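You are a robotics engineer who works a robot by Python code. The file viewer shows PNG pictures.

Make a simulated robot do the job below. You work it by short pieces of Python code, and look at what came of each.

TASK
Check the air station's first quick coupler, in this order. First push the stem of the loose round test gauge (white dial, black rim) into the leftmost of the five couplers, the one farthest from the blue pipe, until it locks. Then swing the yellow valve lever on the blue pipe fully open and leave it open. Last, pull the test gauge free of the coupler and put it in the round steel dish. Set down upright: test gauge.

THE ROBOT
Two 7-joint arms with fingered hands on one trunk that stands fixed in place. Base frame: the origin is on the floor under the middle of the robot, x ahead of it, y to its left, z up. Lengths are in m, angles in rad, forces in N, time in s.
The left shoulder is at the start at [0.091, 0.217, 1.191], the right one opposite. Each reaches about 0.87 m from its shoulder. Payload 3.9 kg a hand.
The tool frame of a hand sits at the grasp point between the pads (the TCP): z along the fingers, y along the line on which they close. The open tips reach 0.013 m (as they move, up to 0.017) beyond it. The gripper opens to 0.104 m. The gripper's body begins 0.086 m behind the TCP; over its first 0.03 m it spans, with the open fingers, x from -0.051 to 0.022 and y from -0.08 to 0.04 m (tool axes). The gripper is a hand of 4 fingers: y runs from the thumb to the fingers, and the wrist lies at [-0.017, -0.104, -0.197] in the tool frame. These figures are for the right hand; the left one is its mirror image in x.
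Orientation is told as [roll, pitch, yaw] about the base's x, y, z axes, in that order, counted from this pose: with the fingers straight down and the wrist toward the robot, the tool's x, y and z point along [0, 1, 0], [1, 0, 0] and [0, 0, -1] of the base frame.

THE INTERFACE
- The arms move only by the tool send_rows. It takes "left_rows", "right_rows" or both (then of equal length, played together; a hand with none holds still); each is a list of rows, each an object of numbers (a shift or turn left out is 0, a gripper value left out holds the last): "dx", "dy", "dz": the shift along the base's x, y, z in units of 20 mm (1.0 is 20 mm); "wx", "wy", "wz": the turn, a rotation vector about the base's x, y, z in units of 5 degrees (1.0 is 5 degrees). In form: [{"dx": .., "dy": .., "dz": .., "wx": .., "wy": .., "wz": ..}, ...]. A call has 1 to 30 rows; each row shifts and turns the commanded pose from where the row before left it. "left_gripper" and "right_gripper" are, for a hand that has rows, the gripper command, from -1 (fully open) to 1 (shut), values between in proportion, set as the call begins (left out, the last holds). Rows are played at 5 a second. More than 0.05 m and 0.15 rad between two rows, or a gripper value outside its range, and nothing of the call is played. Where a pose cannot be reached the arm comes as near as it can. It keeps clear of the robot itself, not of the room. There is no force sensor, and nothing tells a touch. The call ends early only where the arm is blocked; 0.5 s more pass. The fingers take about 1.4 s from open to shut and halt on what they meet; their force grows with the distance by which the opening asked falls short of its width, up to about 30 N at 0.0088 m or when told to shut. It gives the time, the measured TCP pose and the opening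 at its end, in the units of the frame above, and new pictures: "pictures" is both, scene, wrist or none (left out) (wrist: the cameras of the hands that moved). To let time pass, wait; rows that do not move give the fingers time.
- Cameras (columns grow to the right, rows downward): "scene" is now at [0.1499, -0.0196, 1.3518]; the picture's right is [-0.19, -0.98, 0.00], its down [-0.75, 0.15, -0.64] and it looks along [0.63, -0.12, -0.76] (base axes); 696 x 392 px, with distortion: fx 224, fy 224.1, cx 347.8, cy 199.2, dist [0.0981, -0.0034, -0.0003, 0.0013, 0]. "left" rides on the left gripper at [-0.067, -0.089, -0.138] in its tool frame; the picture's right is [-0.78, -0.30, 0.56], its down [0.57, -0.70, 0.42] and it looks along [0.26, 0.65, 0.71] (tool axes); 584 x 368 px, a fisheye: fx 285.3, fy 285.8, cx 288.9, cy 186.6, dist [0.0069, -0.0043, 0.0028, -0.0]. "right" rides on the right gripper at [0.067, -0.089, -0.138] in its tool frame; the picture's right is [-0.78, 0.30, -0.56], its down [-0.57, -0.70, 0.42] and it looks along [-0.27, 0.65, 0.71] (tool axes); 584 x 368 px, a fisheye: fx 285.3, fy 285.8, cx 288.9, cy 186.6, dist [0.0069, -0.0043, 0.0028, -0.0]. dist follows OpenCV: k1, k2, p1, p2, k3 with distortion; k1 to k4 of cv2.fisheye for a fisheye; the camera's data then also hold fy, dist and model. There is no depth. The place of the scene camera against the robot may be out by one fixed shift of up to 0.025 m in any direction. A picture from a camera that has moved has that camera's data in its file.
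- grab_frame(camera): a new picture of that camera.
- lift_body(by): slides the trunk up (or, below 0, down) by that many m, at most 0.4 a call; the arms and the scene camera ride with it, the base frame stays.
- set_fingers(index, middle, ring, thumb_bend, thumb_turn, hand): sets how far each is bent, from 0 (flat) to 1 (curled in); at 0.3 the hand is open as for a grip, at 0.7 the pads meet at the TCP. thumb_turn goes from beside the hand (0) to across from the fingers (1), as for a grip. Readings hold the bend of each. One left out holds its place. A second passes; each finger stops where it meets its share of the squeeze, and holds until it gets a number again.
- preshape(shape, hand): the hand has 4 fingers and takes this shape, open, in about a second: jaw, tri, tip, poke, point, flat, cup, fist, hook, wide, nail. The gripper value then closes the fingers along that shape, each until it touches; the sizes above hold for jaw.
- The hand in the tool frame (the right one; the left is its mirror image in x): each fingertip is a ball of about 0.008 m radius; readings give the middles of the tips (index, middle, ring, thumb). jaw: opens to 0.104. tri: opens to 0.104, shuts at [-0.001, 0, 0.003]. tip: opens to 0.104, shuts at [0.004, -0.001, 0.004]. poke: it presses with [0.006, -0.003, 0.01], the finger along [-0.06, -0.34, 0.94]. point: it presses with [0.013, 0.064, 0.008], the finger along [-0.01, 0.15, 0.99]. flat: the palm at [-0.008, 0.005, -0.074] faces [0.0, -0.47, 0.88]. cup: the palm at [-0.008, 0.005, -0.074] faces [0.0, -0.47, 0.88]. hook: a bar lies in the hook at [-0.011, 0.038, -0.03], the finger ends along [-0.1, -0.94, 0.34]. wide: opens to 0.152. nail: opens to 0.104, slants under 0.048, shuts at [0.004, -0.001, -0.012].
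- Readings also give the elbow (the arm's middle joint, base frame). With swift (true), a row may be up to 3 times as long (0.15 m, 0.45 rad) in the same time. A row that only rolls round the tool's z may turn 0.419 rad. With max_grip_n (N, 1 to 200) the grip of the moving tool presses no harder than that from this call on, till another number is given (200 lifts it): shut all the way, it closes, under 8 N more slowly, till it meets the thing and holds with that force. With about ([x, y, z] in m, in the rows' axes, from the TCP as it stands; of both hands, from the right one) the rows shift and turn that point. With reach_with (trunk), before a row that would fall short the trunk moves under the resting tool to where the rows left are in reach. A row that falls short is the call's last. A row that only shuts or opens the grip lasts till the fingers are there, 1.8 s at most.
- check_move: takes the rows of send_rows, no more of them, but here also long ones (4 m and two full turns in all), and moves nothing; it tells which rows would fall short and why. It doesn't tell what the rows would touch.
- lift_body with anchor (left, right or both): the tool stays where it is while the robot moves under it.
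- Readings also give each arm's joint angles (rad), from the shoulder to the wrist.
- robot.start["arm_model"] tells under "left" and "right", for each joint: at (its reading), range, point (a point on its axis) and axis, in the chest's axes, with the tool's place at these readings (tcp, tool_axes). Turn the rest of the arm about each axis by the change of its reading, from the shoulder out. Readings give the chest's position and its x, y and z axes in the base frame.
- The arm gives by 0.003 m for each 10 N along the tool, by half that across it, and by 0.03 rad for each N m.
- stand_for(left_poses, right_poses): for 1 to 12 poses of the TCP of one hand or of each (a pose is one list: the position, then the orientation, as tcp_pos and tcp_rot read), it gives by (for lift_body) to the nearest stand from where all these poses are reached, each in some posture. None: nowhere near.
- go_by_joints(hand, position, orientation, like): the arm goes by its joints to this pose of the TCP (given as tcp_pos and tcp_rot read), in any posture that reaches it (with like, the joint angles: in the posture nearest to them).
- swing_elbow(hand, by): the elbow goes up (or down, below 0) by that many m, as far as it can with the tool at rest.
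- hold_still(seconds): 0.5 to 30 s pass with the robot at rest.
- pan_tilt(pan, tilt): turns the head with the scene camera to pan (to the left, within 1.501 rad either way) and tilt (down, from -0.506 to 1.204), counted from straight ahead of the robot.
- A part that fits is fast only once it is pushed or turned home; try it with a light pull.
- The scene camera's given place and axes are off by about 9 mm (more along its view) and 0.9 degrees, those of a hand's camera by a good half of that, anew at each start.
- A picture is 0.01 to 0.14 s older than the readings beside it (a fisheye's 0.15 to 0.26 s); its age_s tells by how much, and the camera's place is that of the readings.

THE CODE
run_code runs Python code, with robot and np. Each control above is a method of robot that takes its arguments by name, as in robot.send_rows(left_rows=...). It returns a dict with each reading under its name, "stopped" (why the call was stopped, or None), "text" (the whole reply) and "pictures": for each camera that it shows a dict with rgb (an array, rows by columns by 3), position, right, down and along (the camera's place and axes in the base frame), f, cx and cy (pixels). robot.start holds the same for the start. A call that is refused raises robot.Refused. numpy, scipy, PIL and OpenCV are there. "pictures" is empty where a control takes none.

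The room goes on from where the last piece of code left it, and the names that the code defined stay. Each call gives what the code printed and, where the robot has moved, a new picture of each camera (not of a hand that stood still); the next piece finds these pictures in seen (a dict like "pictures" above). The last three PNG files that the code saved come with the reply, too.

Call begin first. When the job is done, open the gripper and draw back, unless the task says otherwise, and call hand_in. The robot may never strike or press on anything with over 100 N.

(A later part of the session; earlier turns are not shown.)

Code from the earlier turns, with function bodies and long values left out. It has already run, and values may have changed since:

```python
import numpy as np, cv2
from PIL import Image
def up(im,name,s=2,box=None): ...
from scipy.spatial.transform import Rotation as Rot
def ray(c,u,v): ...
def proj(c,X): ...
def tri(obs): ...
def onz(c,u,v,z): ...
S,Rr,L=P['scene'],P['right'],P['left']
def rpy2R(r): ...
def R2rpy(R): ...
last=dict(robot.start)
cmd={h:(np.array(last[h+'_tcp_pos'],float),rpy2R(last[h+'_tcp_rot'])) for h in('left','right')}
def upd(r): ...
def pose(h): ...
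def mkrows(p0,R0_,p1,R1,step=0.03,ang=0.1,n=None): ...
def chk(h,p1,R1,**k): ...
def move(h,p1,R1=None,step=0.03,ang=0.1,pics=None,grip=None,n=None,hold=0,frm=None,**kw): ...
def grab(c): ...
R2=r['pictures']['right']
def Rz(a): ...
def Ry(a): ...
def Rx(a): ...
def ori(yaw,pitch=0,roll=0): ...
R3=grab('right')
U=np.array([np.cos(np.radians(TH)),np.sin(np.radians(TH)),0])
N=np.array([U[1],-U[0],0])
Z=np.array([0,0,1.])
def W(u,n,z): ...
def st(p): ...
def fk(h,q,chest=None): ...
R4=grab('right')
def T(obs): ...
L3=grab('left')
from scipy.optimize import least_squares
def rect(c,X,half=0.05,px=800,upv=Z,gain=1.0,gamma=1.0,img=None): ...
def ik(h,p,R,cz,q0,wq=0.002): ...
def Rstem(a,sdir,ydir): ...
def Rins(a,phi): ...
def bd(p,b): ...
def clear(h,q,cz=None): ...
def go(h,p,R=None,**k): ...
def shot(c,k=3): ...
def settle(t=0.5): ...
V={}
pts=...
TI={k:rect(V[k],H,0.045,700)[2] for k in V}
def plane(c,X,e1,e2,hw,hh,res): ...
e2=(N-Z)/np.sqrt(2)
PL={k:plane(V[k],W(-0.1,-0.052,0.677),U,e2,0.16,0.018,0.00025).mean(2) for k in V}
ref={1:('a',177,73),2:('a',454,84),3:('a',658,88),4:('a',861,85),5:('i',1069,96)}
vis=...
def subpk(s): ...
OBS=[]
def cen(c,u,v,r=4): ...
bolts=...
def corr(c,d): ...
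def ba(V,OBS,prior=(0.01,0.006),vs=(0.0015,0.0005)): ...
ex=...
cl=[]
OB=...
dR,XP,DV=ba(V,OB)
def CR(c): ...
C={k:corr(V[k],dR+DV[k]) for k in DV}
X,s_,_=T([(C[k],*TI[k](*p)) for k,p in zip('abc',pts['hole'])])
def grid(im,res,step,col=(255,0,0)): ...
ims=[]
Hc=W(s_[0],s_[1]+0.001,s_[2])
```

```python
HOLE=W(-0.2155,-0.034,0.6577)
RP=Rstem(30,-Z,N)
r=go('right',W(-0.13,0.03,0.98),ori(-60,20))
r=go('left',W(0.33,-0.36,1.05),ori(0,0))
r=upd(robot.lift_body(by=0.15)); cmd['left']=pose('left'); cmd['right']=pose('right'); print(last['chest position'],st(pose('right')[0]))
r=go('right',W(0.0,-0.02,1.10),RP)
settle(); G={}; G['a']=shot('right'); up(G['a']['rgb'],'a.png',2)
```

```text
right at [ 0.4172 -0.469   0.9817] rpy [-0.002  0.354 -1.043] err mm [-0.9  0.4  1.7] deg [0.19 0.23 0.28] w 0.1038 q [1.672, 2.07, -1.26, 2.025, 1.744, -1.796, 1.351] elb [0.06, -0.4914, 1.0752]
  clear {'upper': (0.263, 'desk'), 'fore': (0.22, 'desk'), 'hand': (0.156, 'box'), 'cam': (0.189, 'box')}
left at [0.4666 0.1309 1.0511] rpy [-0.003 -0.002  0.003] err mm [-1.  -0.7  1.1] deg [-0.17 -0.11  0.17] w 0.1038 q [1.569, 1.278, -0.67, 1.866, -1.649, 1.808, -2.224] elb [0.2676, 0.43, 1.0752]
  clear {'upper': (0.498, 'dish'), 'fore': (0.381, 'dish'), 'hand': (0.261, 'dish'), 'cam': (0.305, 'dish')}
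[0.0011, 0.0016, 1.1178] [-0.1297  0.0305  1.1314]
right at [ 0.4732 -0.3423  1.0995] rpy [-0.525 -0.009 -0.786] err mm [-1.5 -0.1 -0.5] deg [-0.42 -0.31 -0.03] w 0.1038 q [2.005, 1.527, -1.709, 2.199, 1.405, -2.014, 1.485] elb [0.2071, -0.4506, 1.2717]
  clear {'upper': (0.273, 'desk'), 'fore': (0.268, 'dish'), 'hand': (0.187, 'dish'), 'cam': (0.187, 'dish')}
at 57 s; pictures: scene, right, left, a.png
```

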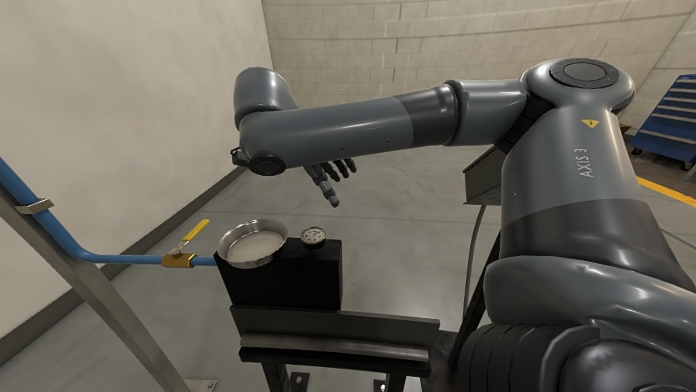

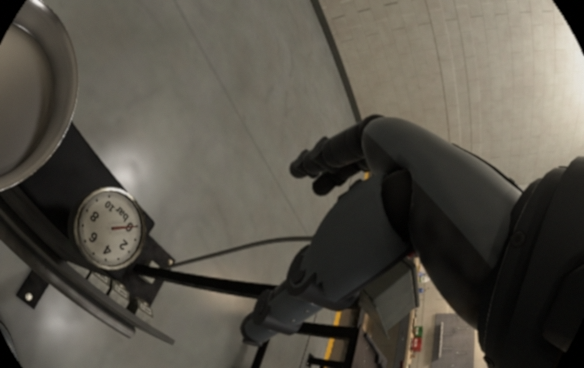

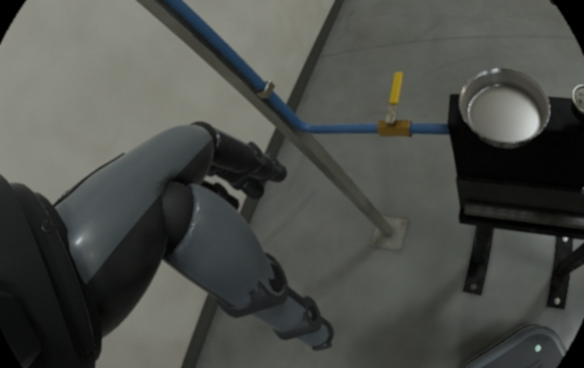

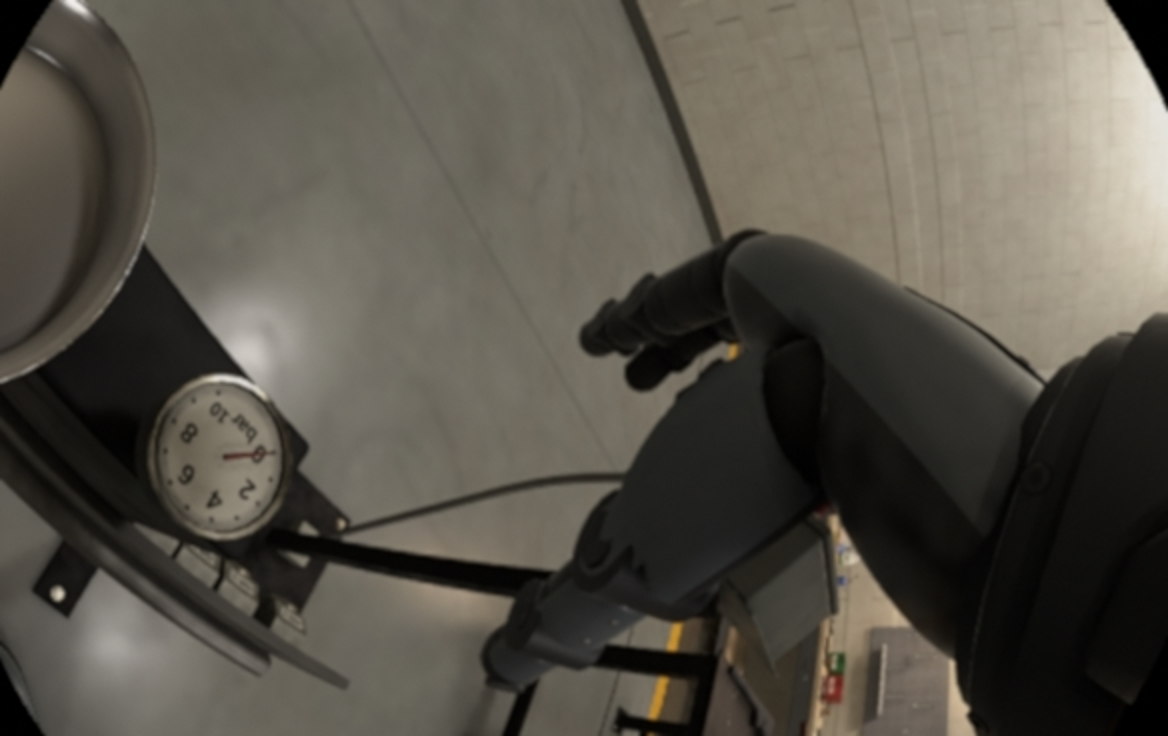

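```python
def Rpick(a,yaw): return Rstem(a,-Z,np.array([np.cos(np.radians(yaw)),np.sin(np.radians(yaw)),0]))
q0=np.array(last['right_joint angles'])
for nm,p in (('pick',W(0.064,-0.053,0.98)),('dish',W(0.204,-0.04,0.98))):
  for yaw in (-75,-45,-20,0,20,45):
    out=[]
    for cz in (1.1,1.2,1.3,1.4):
        q,e,m=ik('right',p,Rpick(30,yaw),cz,q0)
        out.append(f'{cz}: e{e*1000:.0f} m{m:.2f} q6 {q[5]:.2f} q4 {q[3]:.2f}')
    print(nm,yaw,' | '.join(out))
```

```text
pick -75 1.1: e0 m0.22 q6 -1.78 q4 1.87 | 1.2: e0 m0.30 q6 -1.70 q4 1.87 | 1.3: e0 m0.36 q6 -1.64 q4 1.77 | 1.4: e0 m0.40 q6 -1.60 q4 1.56
pick -45 1.1: e0 m0.29 q6 -1.71 q4 2.16 | 1.2: e0 m0.34 q6 -1.66 q4 2.15 | 1.3: e0 m0.38 q6 -1.63 q4 2.03 | 1.4: e0 m0.41 q6 -1.60 q4 1.82
pick -20 1.1: e0 m0.14 q6 -1.64 q4 2.38 | 1.2: e0 m0.17 q6 -1.62 q4 2.34 | 1.3: e0 m0.31 q6 -1.60 q4 2.20 | 1.4: e0 m0.46 q6 -1.55 q4 1.96
pick 0 1.1: e0 m0.04 q6 -1.69 q4 2.47 | 1.2: e0 m0.07 q6 -1.53 q4 2.44 | 1.3: e0 m0.23 q6 -1.45 q4 2.28 | 1.4: e0 m0.49 q6 -1.37 q4 2.03
pick 20 1.1: e0 m0.02 q6 -1.68 q4 2.49 | 1.2: e0 m0.04 q6 -1.29 q4 2.48 | 1.3: e0 m0.19 q6 -1.14 q4 2.32 | 1.4: e0 m0.45 q6 -1.05 q4 2.06
pick 45 1.1: e0 m0.00 q6 -0.30 q4 2.51 | 1.2: e0 m0.01 q6 -0.61 q4 2.50 | 1.3: e0 m0.22 q6 -0.58 q4 2.30 | 1.4: e0 m0.49 q6 -0.56 q4 2.03
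dish -75 1.1: e0 m0.17 q6 -1.84 q4 1.15 | 1.2: e0 m0.25 q6 -1.76 q4 1.15 | 1.3: e0 m0.30 q6 -1.71 q4 1.00 | 1.4: e0 m0.32 q6 -1.69 q4 0.41
dish -45 1.1: e0 m0.35 q6 -1.66 q4 1.58 | 1.2: e0 m0.40 q6 -1.61 q4 1.57 | 1.3: e0 m0.43 q6 -1.58 q4 1.45 | 1.4: e0 m0.45 q6 -1.55 q4 1.19
dish -20 1.1: e0 m0.45 q6 -1.55 q4 1.87 | 1.2: e0 m0.48 q6 -1.53 q4 1.84 | 1.3: e0 m0.49 q6 -1.51 q4 1.72 | 1.4: e0 m0.53 q6 -1.48 q4 1.47
dish 0 1.1: e0 m0.48 q6 -1.45 q4 2.04 | 1.2: e0 m0.51 q6 -1.44 q4 2.00 | 1.3: e0 m0.59 q6 -1.42 q4 1.86 | 1.4: e0 m0.65 q6 -1.36 q4 1.61
dish 20 1.1: e0 m0.37 q6 -1.30 q4 2.15 | 1.2: e0 m0.42 q6 -1.28 q4 2.10 | 1.3: e0 m0.57 q6 -1.22 q4 1.94 | 1.4: e0 m0.82 q6 -1.11 q4 1.70
dish 45 1.1: e0 m0.32 q6 -1.04 q4 2.20 | 1.2: e0 m0.36 q6 -0.93 q4 2.15 | 1.3: e0 m0.52 q6 -0.77 q4 2.00 | 1.4: e0 m0.77 q6 -0.70 q4 1.75
at 57 s; pictures: none, as the robot has not moved
```

```python
RP=Rpick(30,-25)
r=go('right',W(0.03,-0.02,1.10),RP)
r=upd(robot.lift_body(by=0.13,anchor='right')); cmd['left']=pose('left'); cmd['right']=pose('right'); print(last['chest position'],last['right_joint angles'])
r=upd(robot.preshape(shape='tri',hand='right')); print(last['right_width'],last['right_bend'],last['right_fingertips'])
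def gv(w): return float(np.clip(1-2*w/0.104,-1,1))
def grip(h,w=None,g=None,n=1,**k):
    r=upd(robot.send_rows(**{h+'_rows':[dict(dx=0.)]*n,h+'_gripper':gv(w) if g is None else g},**k))
    print('w',last[h+'_width'],last[h+'_bend'],last[h+'_fingertips'],r['stopped']); return r
for w in (0.08,0.066,0.058,0.05): grip('right',w)
settle(); G['b']=shot('right'); up(G['b']['rgb'],'a.png',2)
r=upd(robot.pan_tilt(pan=-0.6,tilt=0.6))
```

```text
right at [ 0.4958 -0.3217  1.1002] rpy [-0.52  -0.008 -0.438] err mm [-0.1 -0.8  0.2] deg [-0.01 -0.5  -0.09] w 0.1038 q [1.983, 1.573, -1.672, 2.285, 1.278, -1.822, 1.234] elb [0.1951, -0.4568, 1.2653]
  clear {'upper': (0.267, 'desk'), 'fore': (0.272, 'dish'), 'hand': (0.179, 'dish'), 'cam': (0.19, 'dish')}
[-0.0, 0.0002, 1.2473] [1.791, 1.522, -1.868, 2.365, 1.023, -1.66, 1.466]
0.1039 [0.3, 0.3, 0.92, 0.3, 0.98] [[0.0128, 0.0589, 0.0022], [-0.0107, 0.0596, 0.0039], [-0.0304, -0.0075, -0.0498], [-0.0007, -0.06, 0.001]]
w 0.0807 [0.39, 0.39, 0.95, 0.39, 0.99] [[0.0118, 0.0477, 0.0036], [-0.0108, 0.0477, 0.0043], [-0.0297, -0.006, -0.0533], [-0.0001, -0.0479, 0.0022]] None
w 0.0658 [0.45, 0.44, 0.95, 0.45, 0.99] [[0.0098, 0.0404, 0.0042], [-0.0111, 0.0407, 0.0034], [-0.0297, -0.006, -0.0533], [-0.0005, -0.0405, 0.003]] None
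w 0.056 [0.48, 0.48, 0.95, 0.49, 1.0] [[0.0109, 0.0358, 0.004], [-0.0115, 0.0366, 0.0041], [-0.0297, -0.006, -0.0533], [-0.0001, -0.0357, 0.0031]] None
w 0.0482 [0.51, 0.51, 0.95, 0.51, 1.0] [[0.01, 0.0319, 0.0038], [-0.0107, 0.0322, 0.0047], [-0.0297, -0.006, -0.0533], [-0.0003, -0.0334, 0.0026]] None
at 67 s; pictures: scene, right, left, a.png
```

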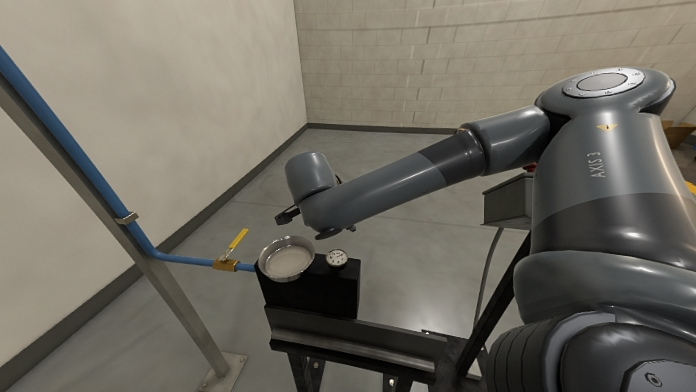

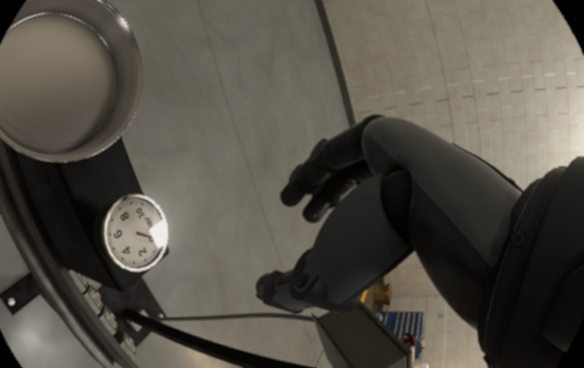

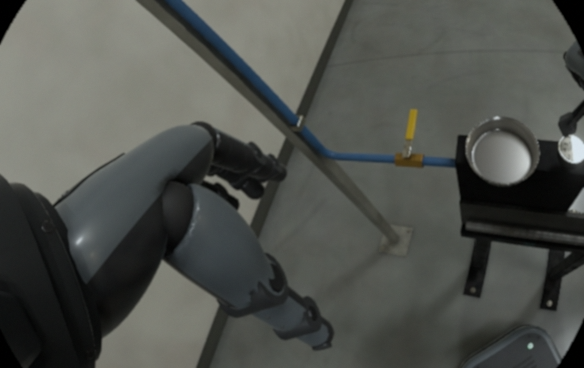

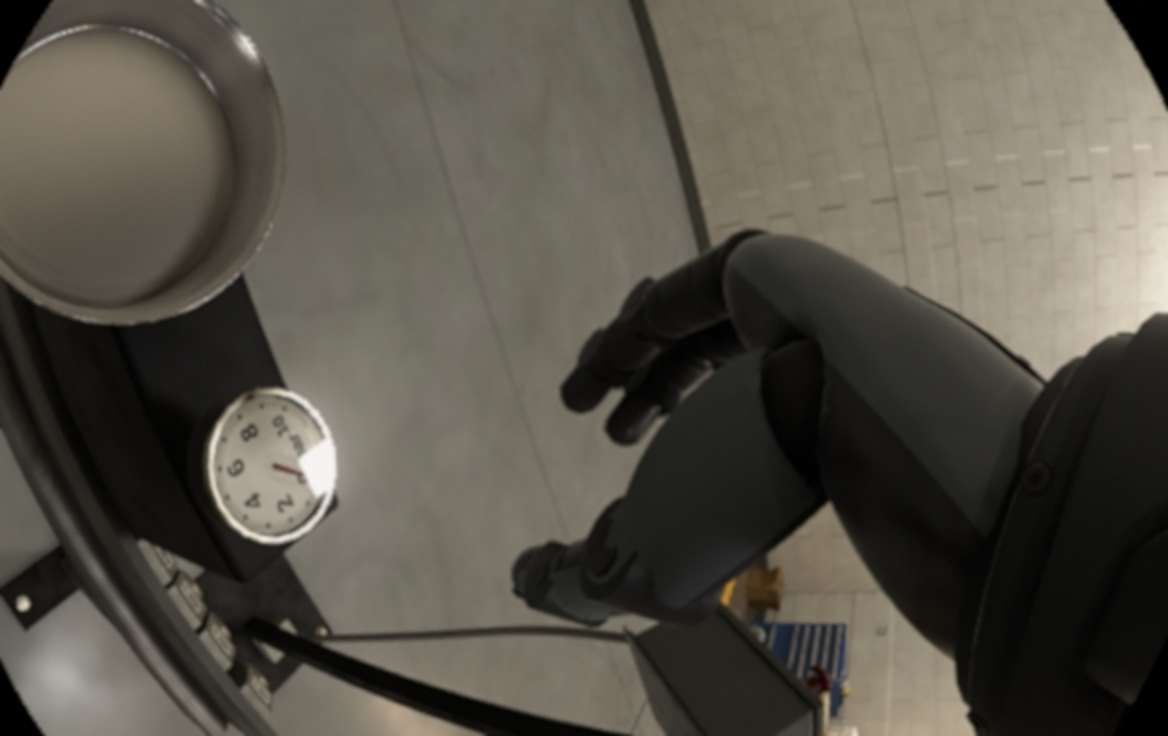

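```python
grip('right',0.086)
for k,p in [('c',W(0.12,-0.05,1.07)),('d',W(0.064,-0.053,1.045)),('e',W(0.03,-0.15,1.05)),('f',W(0.03,-0.17,1.0))]:
    if go('right',p,RP) is None: continue
    settle(); G[k]=shot('right')
go('right',W(0.03,-0.15,1.06),RP)
G0=W(0.064,-0.053,0.97)
ims=[rect(CR(G[k]),G0,0.05,460,gain=1.6)[0] for k in G]
while len(ims)<6: ims.append(np.zeros_like(ims[0]))
Image.fromarray(np.vstack([np.hstack(ims[:3]),np.hstack(ims[3:6])])).save('a.png')
```

```text
w 0.0854 [0.37, 0.37, 0.95, 0.38, 0.98] [[0.0114, 0.0502, 0.0041], [-0.011, 0.0517, 0.0048], [-0.0297, -0.006, -0.0533], [0.0, -0.0524, 0.0023]] None
right at [ 0.538  -0.236   1.0688] rpy [-0.519  0.    -0.439] err mm [-0.3  0.1 -1.2] deg [ 0.24 -0.11 -0.15] w 0.0855 q [1.751, 1.159, -1.82, 2.15, 1.112, -1.689, 1.609] elb [0.2983, -0.3977, 1.3633]
  clear {'upper': (0.358, 'desk'), 'fore': (0.24, 'dish'), 'hand': (0.133, 'dish'), 'cam': (0.165, 'dish')}
right at [ 0.4956 -0.2747  1.0439] rpy [-0.528  0.    -0.436] err mm [-1.  -1.1 -1.1] deg [-0.23  0.11  0.02] w 0.0855 q [1.695, 1.319, -1.883, 2.325, 0.99, -1.676, 1.648] elb [0.2645, -0.4359, 1.3519]
  clear {'upper': (0.326, 'desk'), 'fore': (0.217, 'dish'), 'hand': (0.115, 'dish'), 'cam': (0.142, 'dish')}
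NOT MOVED: right hand would fall short: row 8, 9, 10 (row 8: joint 4, 6 at its end (1 is at the shoulder); short by 0.011 m and 0.0 rad; another posture of the arm reaches the last pose; with reach_with the robot looks for a place from which the rows are in reach)
right fingertips at the last pose, as now bent (base frame): [[0.454, -0.243, 1.041], [0.446, -0.26, 1.052], [0.399, -0.224, 1.112], [0.357, -0.207, 1.048]]
NOT MOVED: right hand would fall short: row 8, 9, 10 (row 8: joint 4, 6 at its end (1 is at the shoulder); short by 0.007 m and 0.0 rad; another posture of the arm reaches the last pose; with reach_with the robot looks for a place from which the rows are in reach)
right fingertips at the last pose, as now bent (base frame): [[0.44, -0.229, 0.991], [0.432, -0.246, 1.002], [0.385, -0.21, 1.062], [0.343, -0.193, 0.998]]
NOT MOVED: right hand would fall short: row 7, 8, 9, 10 (row 7: joint 4 at its end (1 is at the shoulder); short by 0.008 m and 0.0 rad; another posture of the arm reaches the last pose; with reach_with the robot looks for a place from which the rows are in reach)
right fingertips at the last pose, as now bent (base frame): [[0.454, -0.243, 1.051], [0.446, -0.26, 1.062], [0.399, -0.224, 1.122], [0.357, -0.207, 1.058]]
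at 72 s; pictures: scene, right, a.png
```

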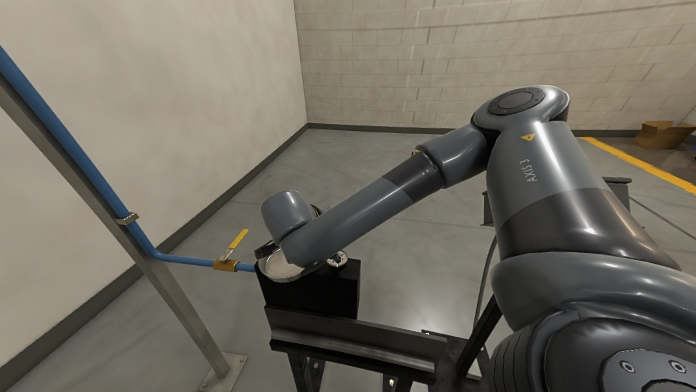

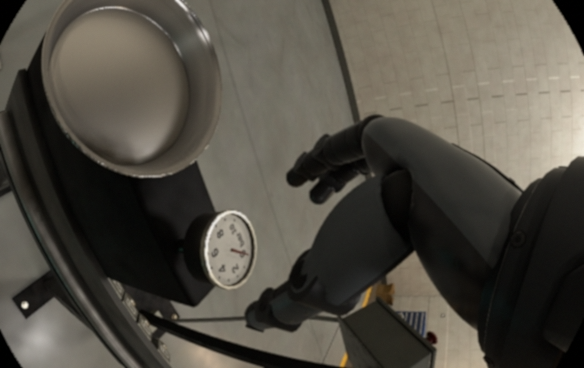

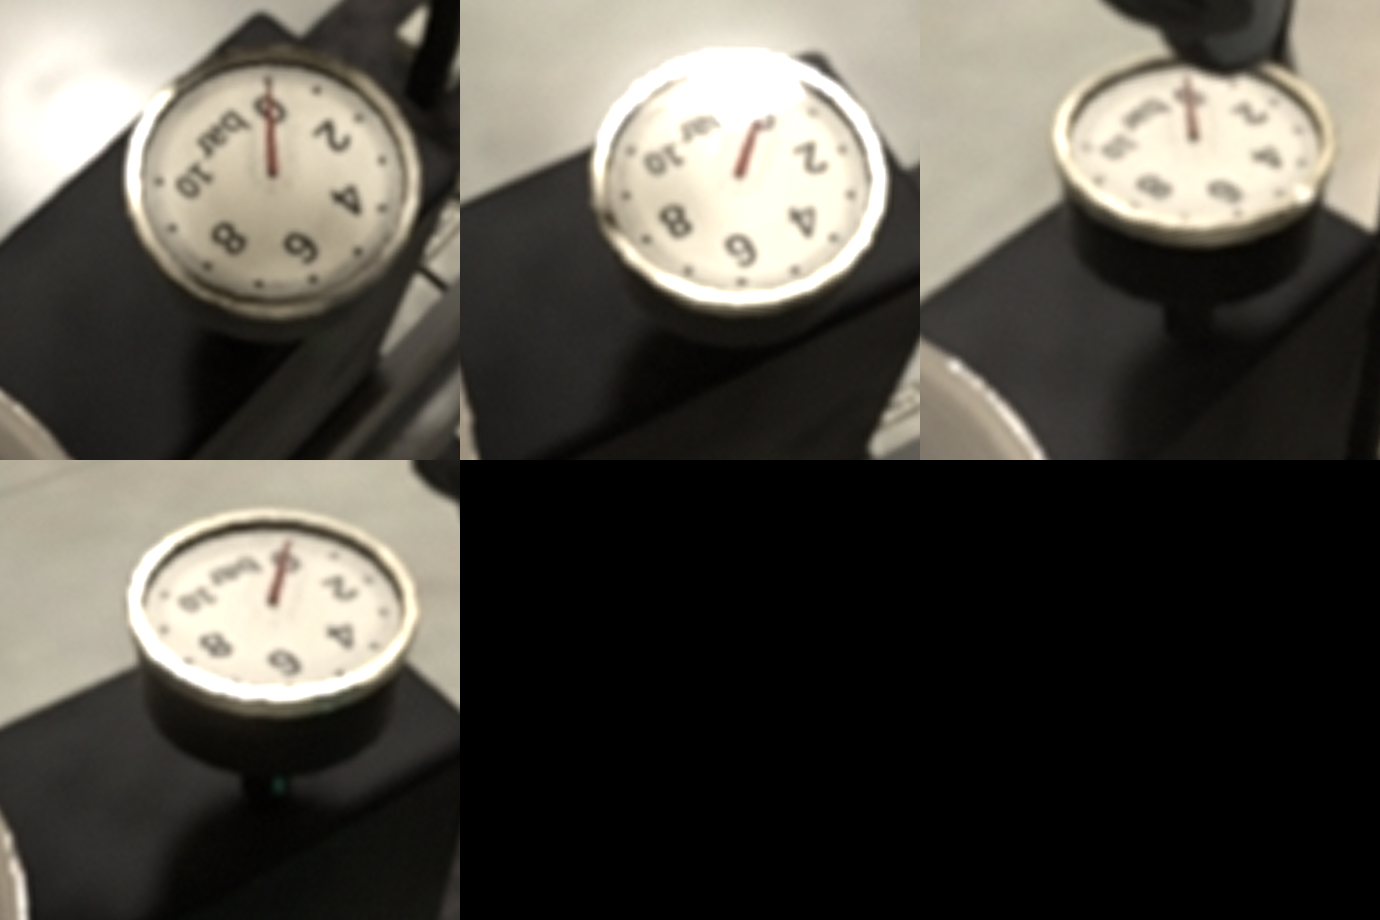

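```python
GC={k:CR(G[k]) for k in G}; TG={k:rect(GC[k],G0,0.05,460)[2] for k in G}
gp={'8':[(229,240),(216,222),(234,188),(216,186)],'6':[(301,248),(280,250),(305,192),(284,202)],'4':[(348,199),(343,222),(348,158),(341,176)],'2':[(332,136),(350,159),(331,112),(341,128)],'base':[(273,174),(280,175),(274,139),(274,142)]}
DP={}
for n_,pp in gp.items():
    X,s_,e=T([(GC[k],*TG[k](*p)) for k,p in zip('abcd',pp)]); DP[n_]=X; print(n_,s_,e)
ctr=DP['base'].copy(); ctr[2]=np.mean([DP[k][2] for k in '8642'])
ims=[]
for k in 'abcd':
    im=np.clip(plane(GC[k],ctr,U,N,0.035,0.035,0.0001)*1.3,0,255).astype(np.uint8).copy(); grid(im,0,0)
    for rr in (205,265): cv2.circle(im,(350,350),rr,(0,255,0),1)
    ims.append(im)
Image.fromarray(np.vstack([np.hstack(ims[:2]),np.hstack(ims[2:])])).save('a.png'); print(st(ctr))
```

```text
8 [ 0.0718 -0.0608  0.9926] [0.0006, 0.0008, 0.0005, 0.0006]
6 [ 0.0637 -0.0722  0.993 ] [0.0005, 0.0007, 0.0006, 0.0006]
4 [ 0.0496 -0.072   0.9925] [0.0004, 0.0006, 0.0004, 0.0007]
2 [ 0.0414 -0.0608  0.9934] [0.0007, 0.0005, 0.0005, 0.0003]
base [ 0.056  -0.0578  0.9939] [0.0006, 0.0008, 0.0005, 0.0006]
[ 0.056  -0.0578  0.9929]
at 72 s; pictures: a.png
```

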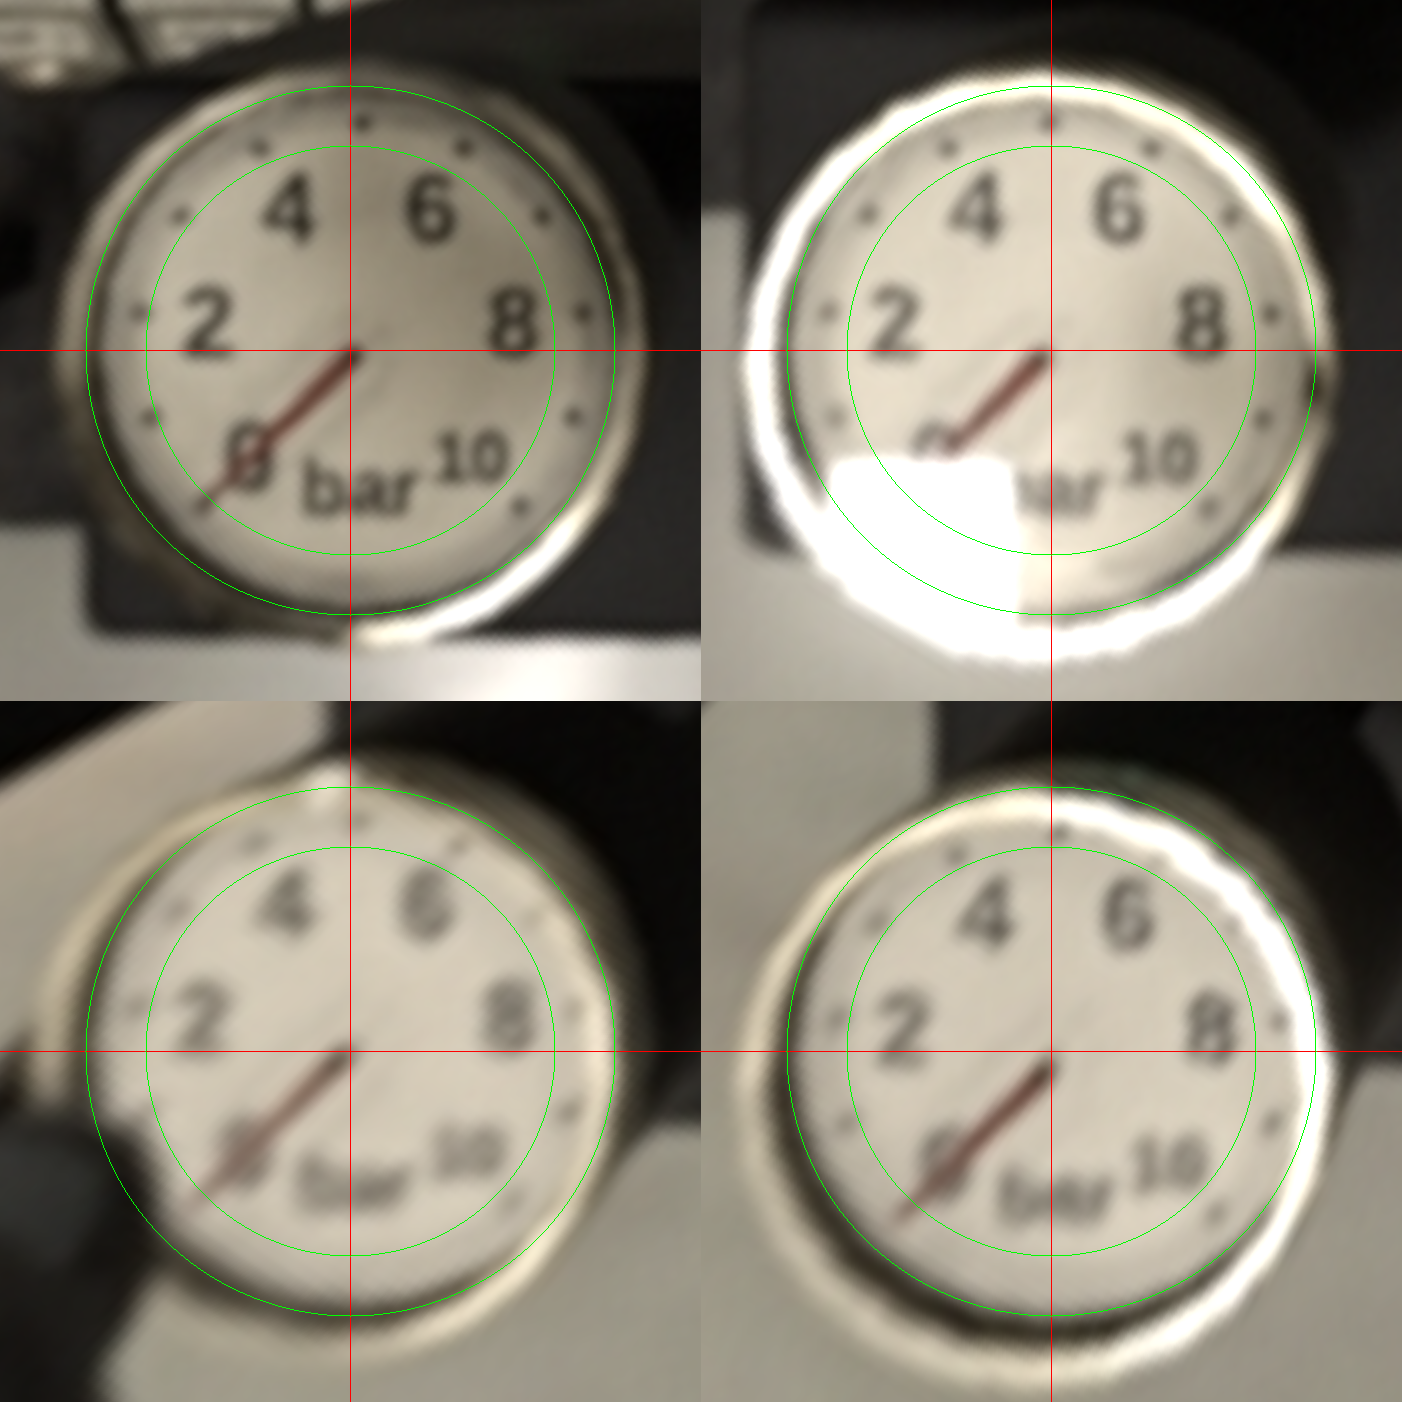

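```python
GD=W(0.0564,-0.0577,0.993)
def circ(c,ax,r,n=60):
    ax=ax/np.linalg.norm(ax); a=np.cross(ax,[0.3,0.5,0.81]); a/=np.linalg.norm(a); b=np.cross(ax,a); t=np.linspace(0,2*np.pi,n)
    return c+r*(np.cos(t)[:,None]*a+np.sin(t)[:,None]*b)
def poly(im,pp,col=(0,255,0)): cv2.polylines(im,[np.round(pp*16).astype(np.int32)],False,col,1,cv2.LINE_AA,4)
PROF=[(-0.003,0.029),(0.022,0.0275),(0.043,0.008),(0.060,0.0055)]
def drawg(im,tp,D,s,col=(0,255,0)):
    for d_,r_ in PROF: poly(im,tp(circ(D+s*d_,s,r_)),col)
def drawtips(im,tp,c,tcp,tips):
    for t in tips:
        X=tcp[0]+tcp[1]@np.array(t); poly(im,tp(circ(X,X-c['position'],0.008)),(255,0,0))
im,tp,_=rect(GC['d'],W(0.056,-0.058,1.01),0.085,1000,gain=1.5,gamma=0.6); drawg(im,tp,GD,-Z); drawtips(im,tp,GC['d'],G['d']['tcp'],last['right_fingertips']); Image.fromarray(im).save('a.png')
im,tp,_=rect(L3,G0,0.06,700,gain=1.5,gamma=0.6); drawg(im,tp,GD,-Z); Image.fromarray(im).save('b.png')
print('box',T([(CR(R4),33/2.5,405/2.5),(CR(R3),260/2.5,460/2.5),(CR(Rr),456/3,737/3),(CR(R2),138/2.5,567/2.5),(GC['d'],216,286)]))
```

```text
box (array([ 0.4809, -0.3524,  0.9238]), array([-0.0028, -0.0084,  0.9238]), [0.0083, 0.0051, 0.0075, 0.0087, 0.0244])
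at 72 s; pictures: a.png, b.png
```

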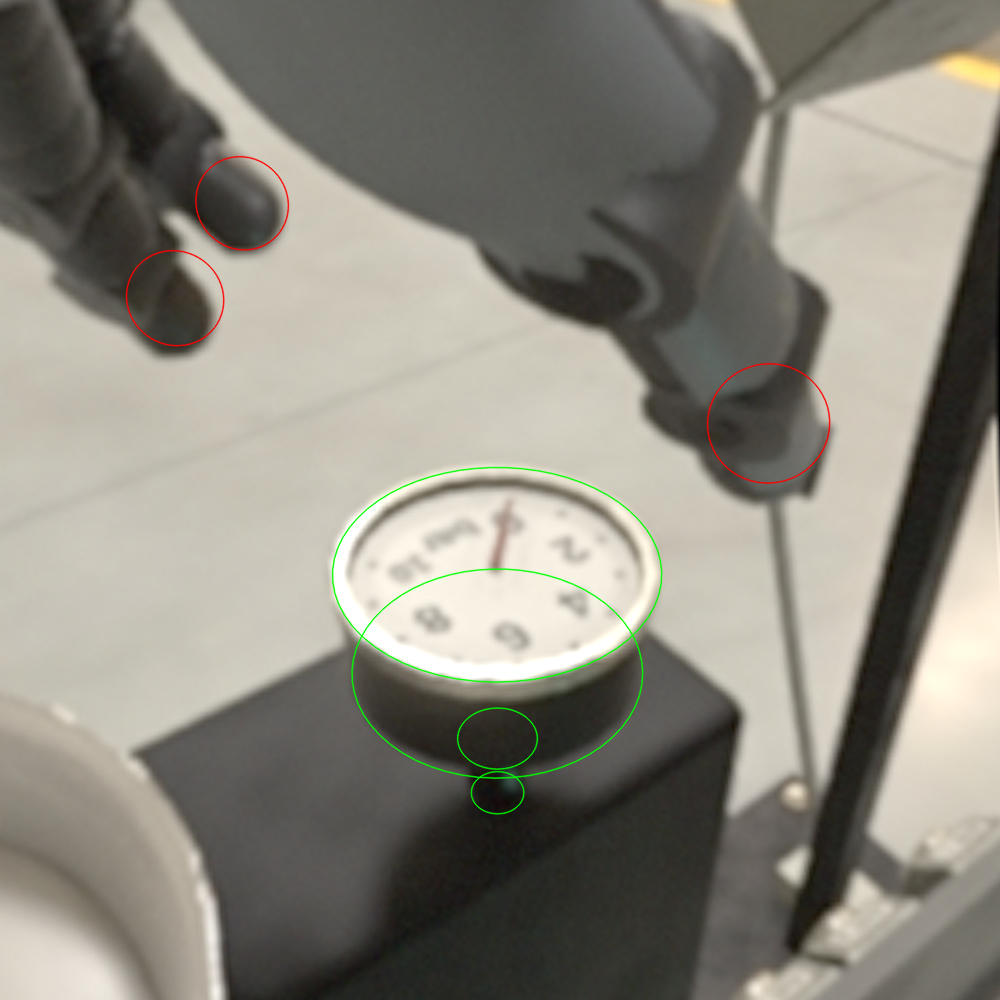

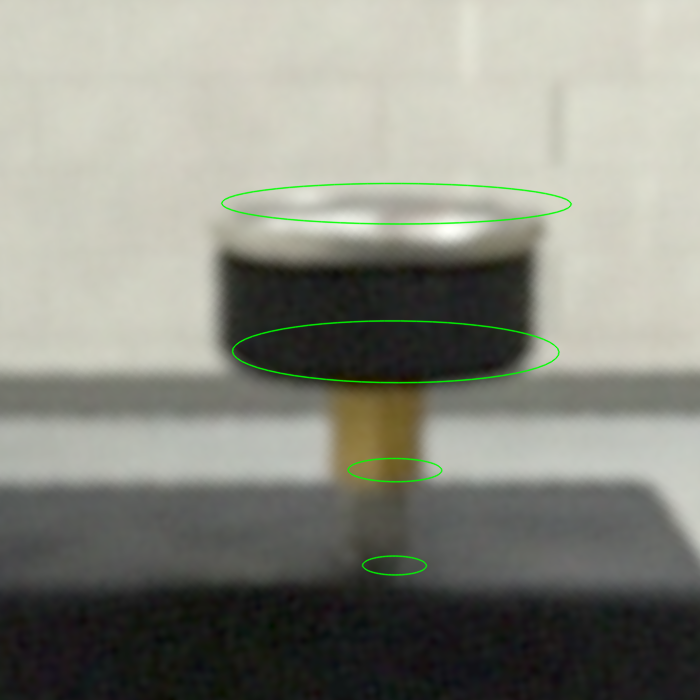

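```python
PROF=[(-0.003,0.028),(0.021,0.0265),(0.043,0.008),(0.060,0.005)]
a_=np.radians(30); sT=np.array([np.sin(a_),0,np.cos(a_)]); xT=np.array([np.cos(a_),0,-np.sin(a_)]); yT=np.array([0,1.,0])
mid=GD-0.009*Z
Pg=mid-RP@(-0.002*xT+0.0006*yT+0.003*sT); print(st(Pg))
go('right',Pg+0.04*Z,RP,step=0.015)
go('right',Pg,RP,step=0.008,hold=2)
def fix(h,p,R,n=1):
    for _ in range(n):
        pm,Rm=pose(h); pc,Rc=cmd[h]
        rows=mkrows(pm,Rm,p,R,n=1)+[dict(dx=0.)]*2
        upd(robot.send_rows(**{h+'_rows':rows}))
    pm,Rm=pose(h); print('fix err',(pm-p)*1000,np.degrees(Rot.from_matrix(Rm@R.T).as_rotvec()))
grip('right',0.07); settle()
c=CR(shot('right'))
im,tp,_=rect(c,mid,0.06,1000,gain=1.5,gamma=0.6); drawg(im,tp,GD,-Z); drawtips(im,tp,c,c['tcp'],last['right_fingertips']); Image.fromarray(im).save('a.png')
p,R=pose('right'); print((p-Pg)*1000)
for t in last['right_fingertips']:
    X=p+R@np.array(t)-GD; print('tip r',np.hypot(X[0],X[1])-0.008,'depth',-X[2])
```

```text
[ 0.0581 -0.0589  0.987 ]
right at [ 0.4892 -0.2733  1.0266] rpy [-0.527  0.    -0.438] err mm [ 1.   0.3 -0.4] deg [-0.18  0.08 -0.1 ] w 0.0855 q [1.658, 1.304, -1.902, 2.332, 0.951, -1.672, 1.686] elb [0.2696, -0.434, 1.3412]
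  clear {'upper': (0.321, 'desk'), 'fore': (0.201, 'dish'), 'hand': (0.098, 'dish'), 'cam': (0.126, 'dish')}
right at [ 0.4894 -0.2744  0.9876] rpy [-0.527  0.    -0.438] err mm [ 1.2 -0.8  0.6] deg [-0.18  0.08 -0.1 ] w 0.0855 q [1.604, 1.251, -1.96, 2.295, 0.88, -1.628, 1.745] elb [0.2797, -0.4272, 1.3295]
  clear {'upper': (0.315, 'desk'), 'fore': (0.164, 'dish'), 'hand': (0.063, 'dish'), 'cam': (0.091, 'dish')}
w 0.0674 [0.42, 0.44, 0.95, 0.45, 0.99] [[0.0108, 0.0435, 0.0044], [-0.0108, 0.0408, 0.0046], [-0.0299, -0.0072, -0.0549], [-0.0001, -0.038, 0.0025]] None
[ 1.1178 -0.9471  0.6   ]
tip r 0.036129724373189336 depth 0.014872496953553638
tip r 0.03581152811395011 depth 0.0031302566814318533
tip r -0.0015452533121448203 depth -0.056925957285696493
tip r 0.034093277552467695 depth 0.007629642006020565
at 76 s; pictures: scene, right, a.png
```

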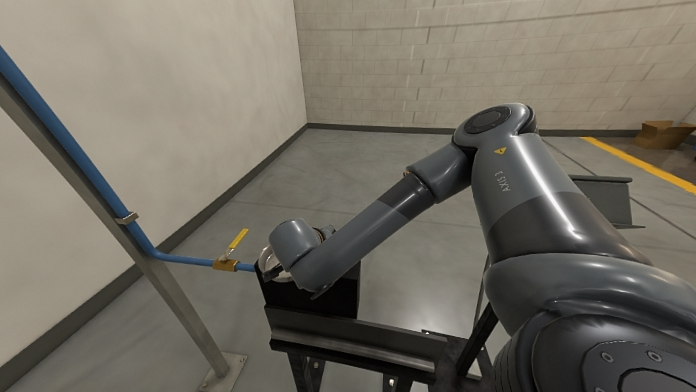

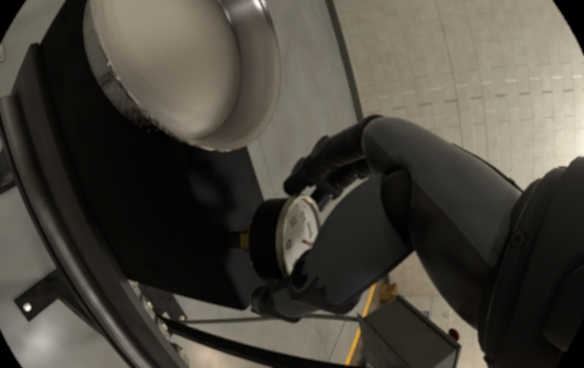

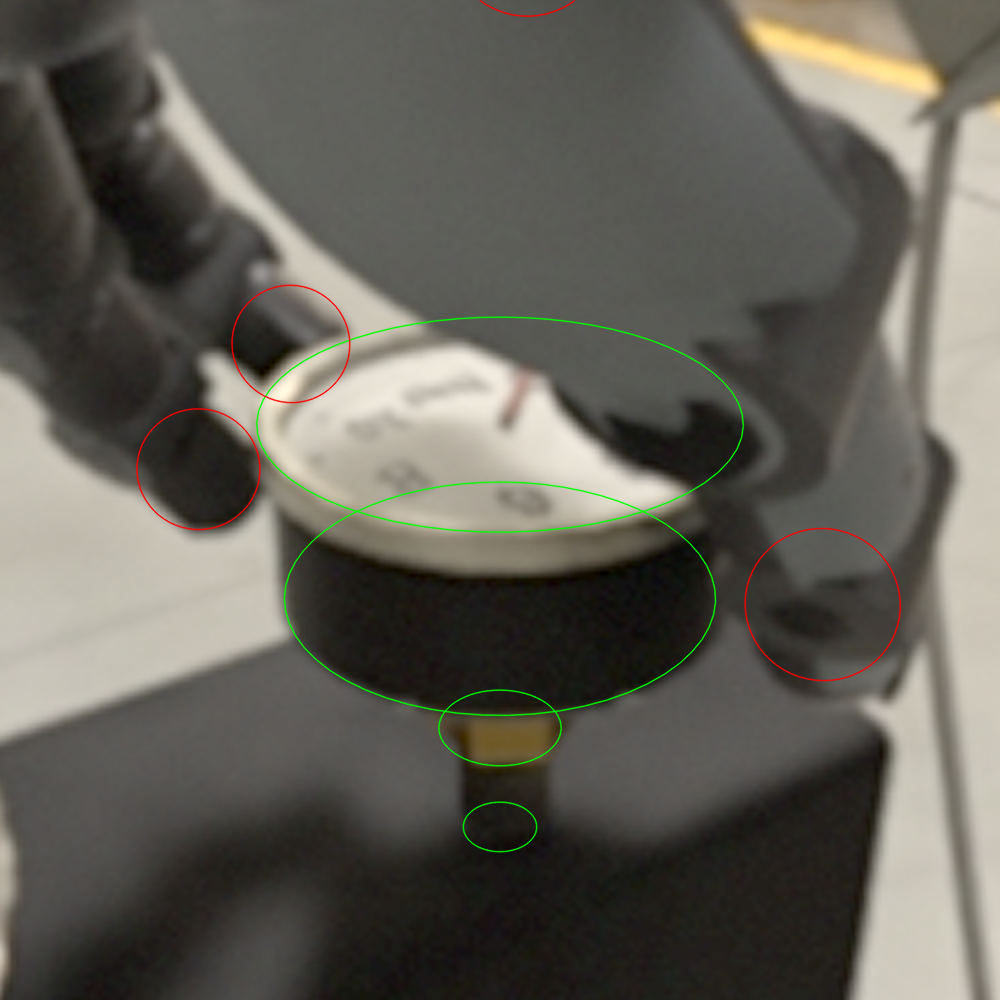

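```python
move('right',Pg-0.0015*Z,RP,hold=2)
settle(); c0=CR(shot('right'))
grip('right',g=1,n=5,max_grip_n=4); settle(1.0); print(last['right_width'],last['right_fingertips'])
c=CR(shot('right'))
def showg(c,D,s,name,half=0.06,px=1000,upv=Z,ctr=None):
    im,tp,ti=rect(c,D+0.02*s if ctr is None else ctr,half,px,upv=upv,gain=1.5,gamma=0.6); drawg(im,tp,D,s)
    Image.fromarray(im).save(name); return ti
showg(c,GD,-Z,'a.png')
p,R=pose('right')
for t in last['right_fingertips']:
    X=p+R@np.array(t)-GD; print('tip r',np.hypot(X[0],X[1])-0.008,'depth',-X[2])
```

```text
right at [ 0.4874 -0.274   0.9865] rpy [-0.525  0.    -0.436] err mm [-0.8 -0.4  1. ] deg [-0.07  0.03  0.02] w 0.0714 q [1.602, 1.25, -1.96, 2.293, 0.878, -1.628, 1.747] elb [0.2797, -0.4272, 1.3295]
w 0.0494 [0.52, 0.52, 0.98, 0.5, 1.0] [[0.0091, 0.0302, 0.0038], [-0.0106, 0.0313, 0.0037], [-0.0293, -0.0071, -0.0596], [-0.0001, -0.0362, 0.003]] None
0.0493 [[0.0091, 0.0302, 0.0038], [-0.0106, 0.0313, 0.0037], [-0.0296, -0.0067, -0.0612], [-0.0001, -0.0362, 0.003]]
tip r 0.021966797179427497 depth 0.014449269320698677
tip r 0.023720046227741216 depth 0.00448884073446254
tip r 0.0020575593828408238 depth -0.061193730165668536
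tip r 0.02932098551935927 depth 0.009145850524401422
at 80 s; pictures: scene, right, a.png
```

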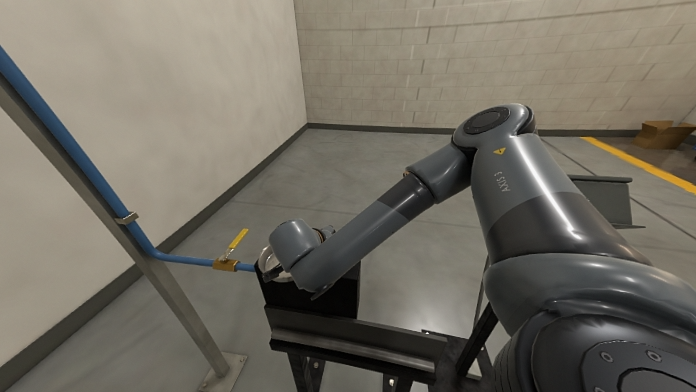

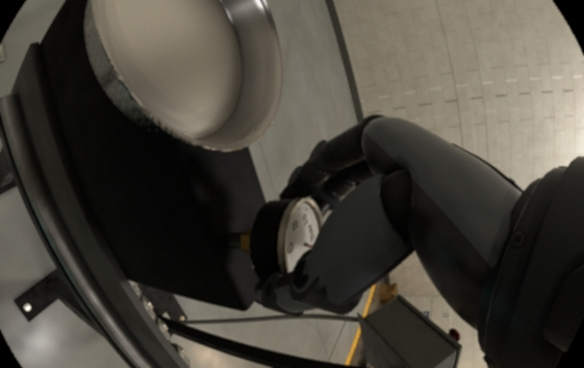

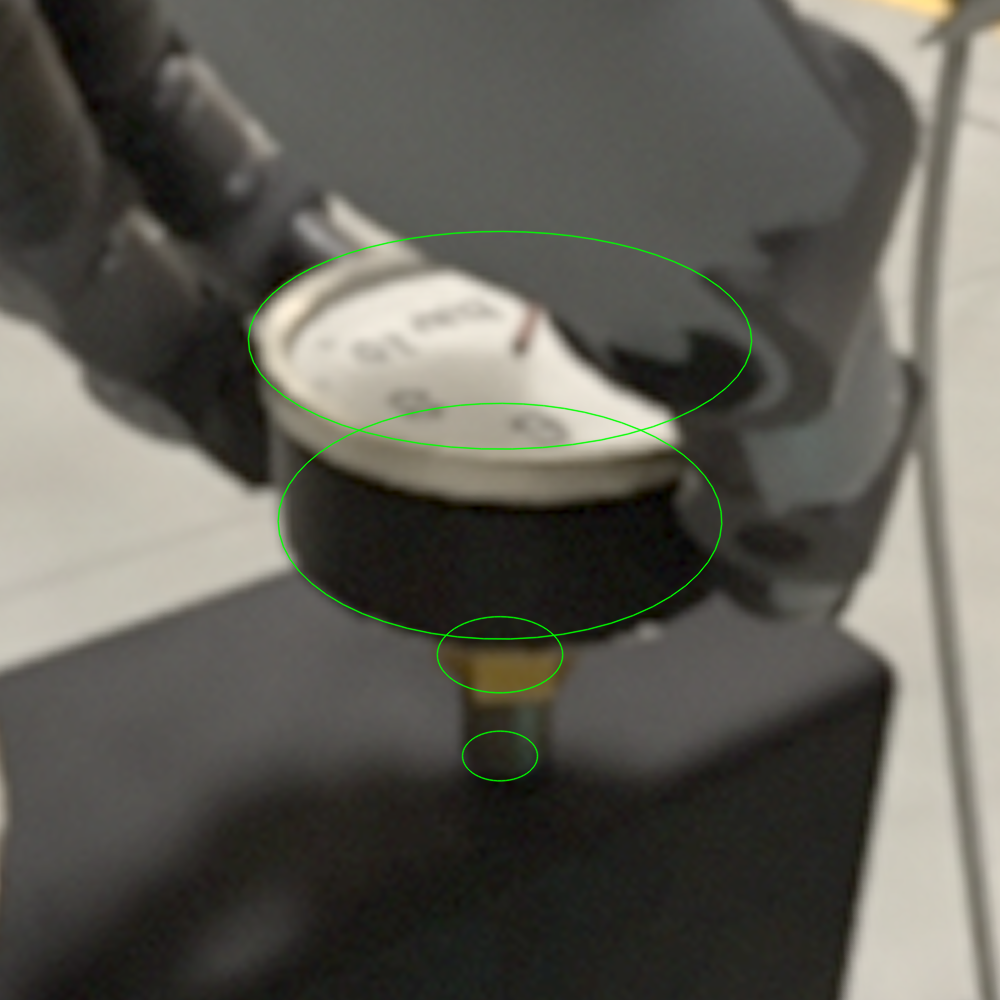

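```python
grip('right',g=1,n=3,max_grip_n=12); settle(0.5)
grip('right',g=1,n=3,max_grip_n=30); settle(1.0); print(last['right_width'],last['right_fingertips'])
c1=CR(shot('right')); showg(c1,GD,-Z,'a.png',px=700)
go('right',Pg+0.04*Z,RP,step=0.008); settle()
c2=CR(shot('right')); showg(c2,GD+c2['tcp'][0]-c1['tcp'][0],-Z,'b.png',px=700); print(last['right_width'],last['right_fingertips'])
```

```text
w 0.0478 [0.53, 0.53, 1.0, 0.51, 1.0] [[0.0099, 0.0298, 0.0044], [-0.0113, 0.0299, 0.0047], [-0.0298, -0.0045, -0.0631], [-0.0001, -0.0362, 0.003]] None
w 0.0421 [0.53, 0.54, 1.0, 0.55, 1.0] [[0.009, 0.0293, 0.0036], [-0.0111, 0.029, 0.0042], [-0.0302, -0.0044, -0.0635], [-0.0006, -0.0352, 0.0036]] None
0.0418 [[0.009, 0.0293, 0.0036], [-0.0111, 0.029, 0.0042], [-0.0302, -0.0044, -0.0635], [-0.0006, -0.0352, 0.0036]]
right at [ 0.4891 -0.2741  1.0265] rpy [-0.525  0.    -0.437] err mm [ 0.9 -0.5 -0.5] deg [-0.07  0.03 -0.04] w 0.0418 q [1.688, 1.309, -1.923, 2.335, 0.962, -1.662, 1.686] elb [0.2664, -0.4323, 1.3479]
  clear {'upper': (0.323, 'desk'), 'fore': (0.202, 'dish'), 'hand': (0.1, 'dish'), 'cam': (0.127, 'dish')}
0.0418 [[0.009, 0.0293, 0.0036], [-0.0111, 0.029, 0.0042], [-0.0302, -0.0044, -0.0635], [-0.0006, -0.0352, 0.0036]]
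at 85 s; pictures: scene, right, a.png, b.png
```

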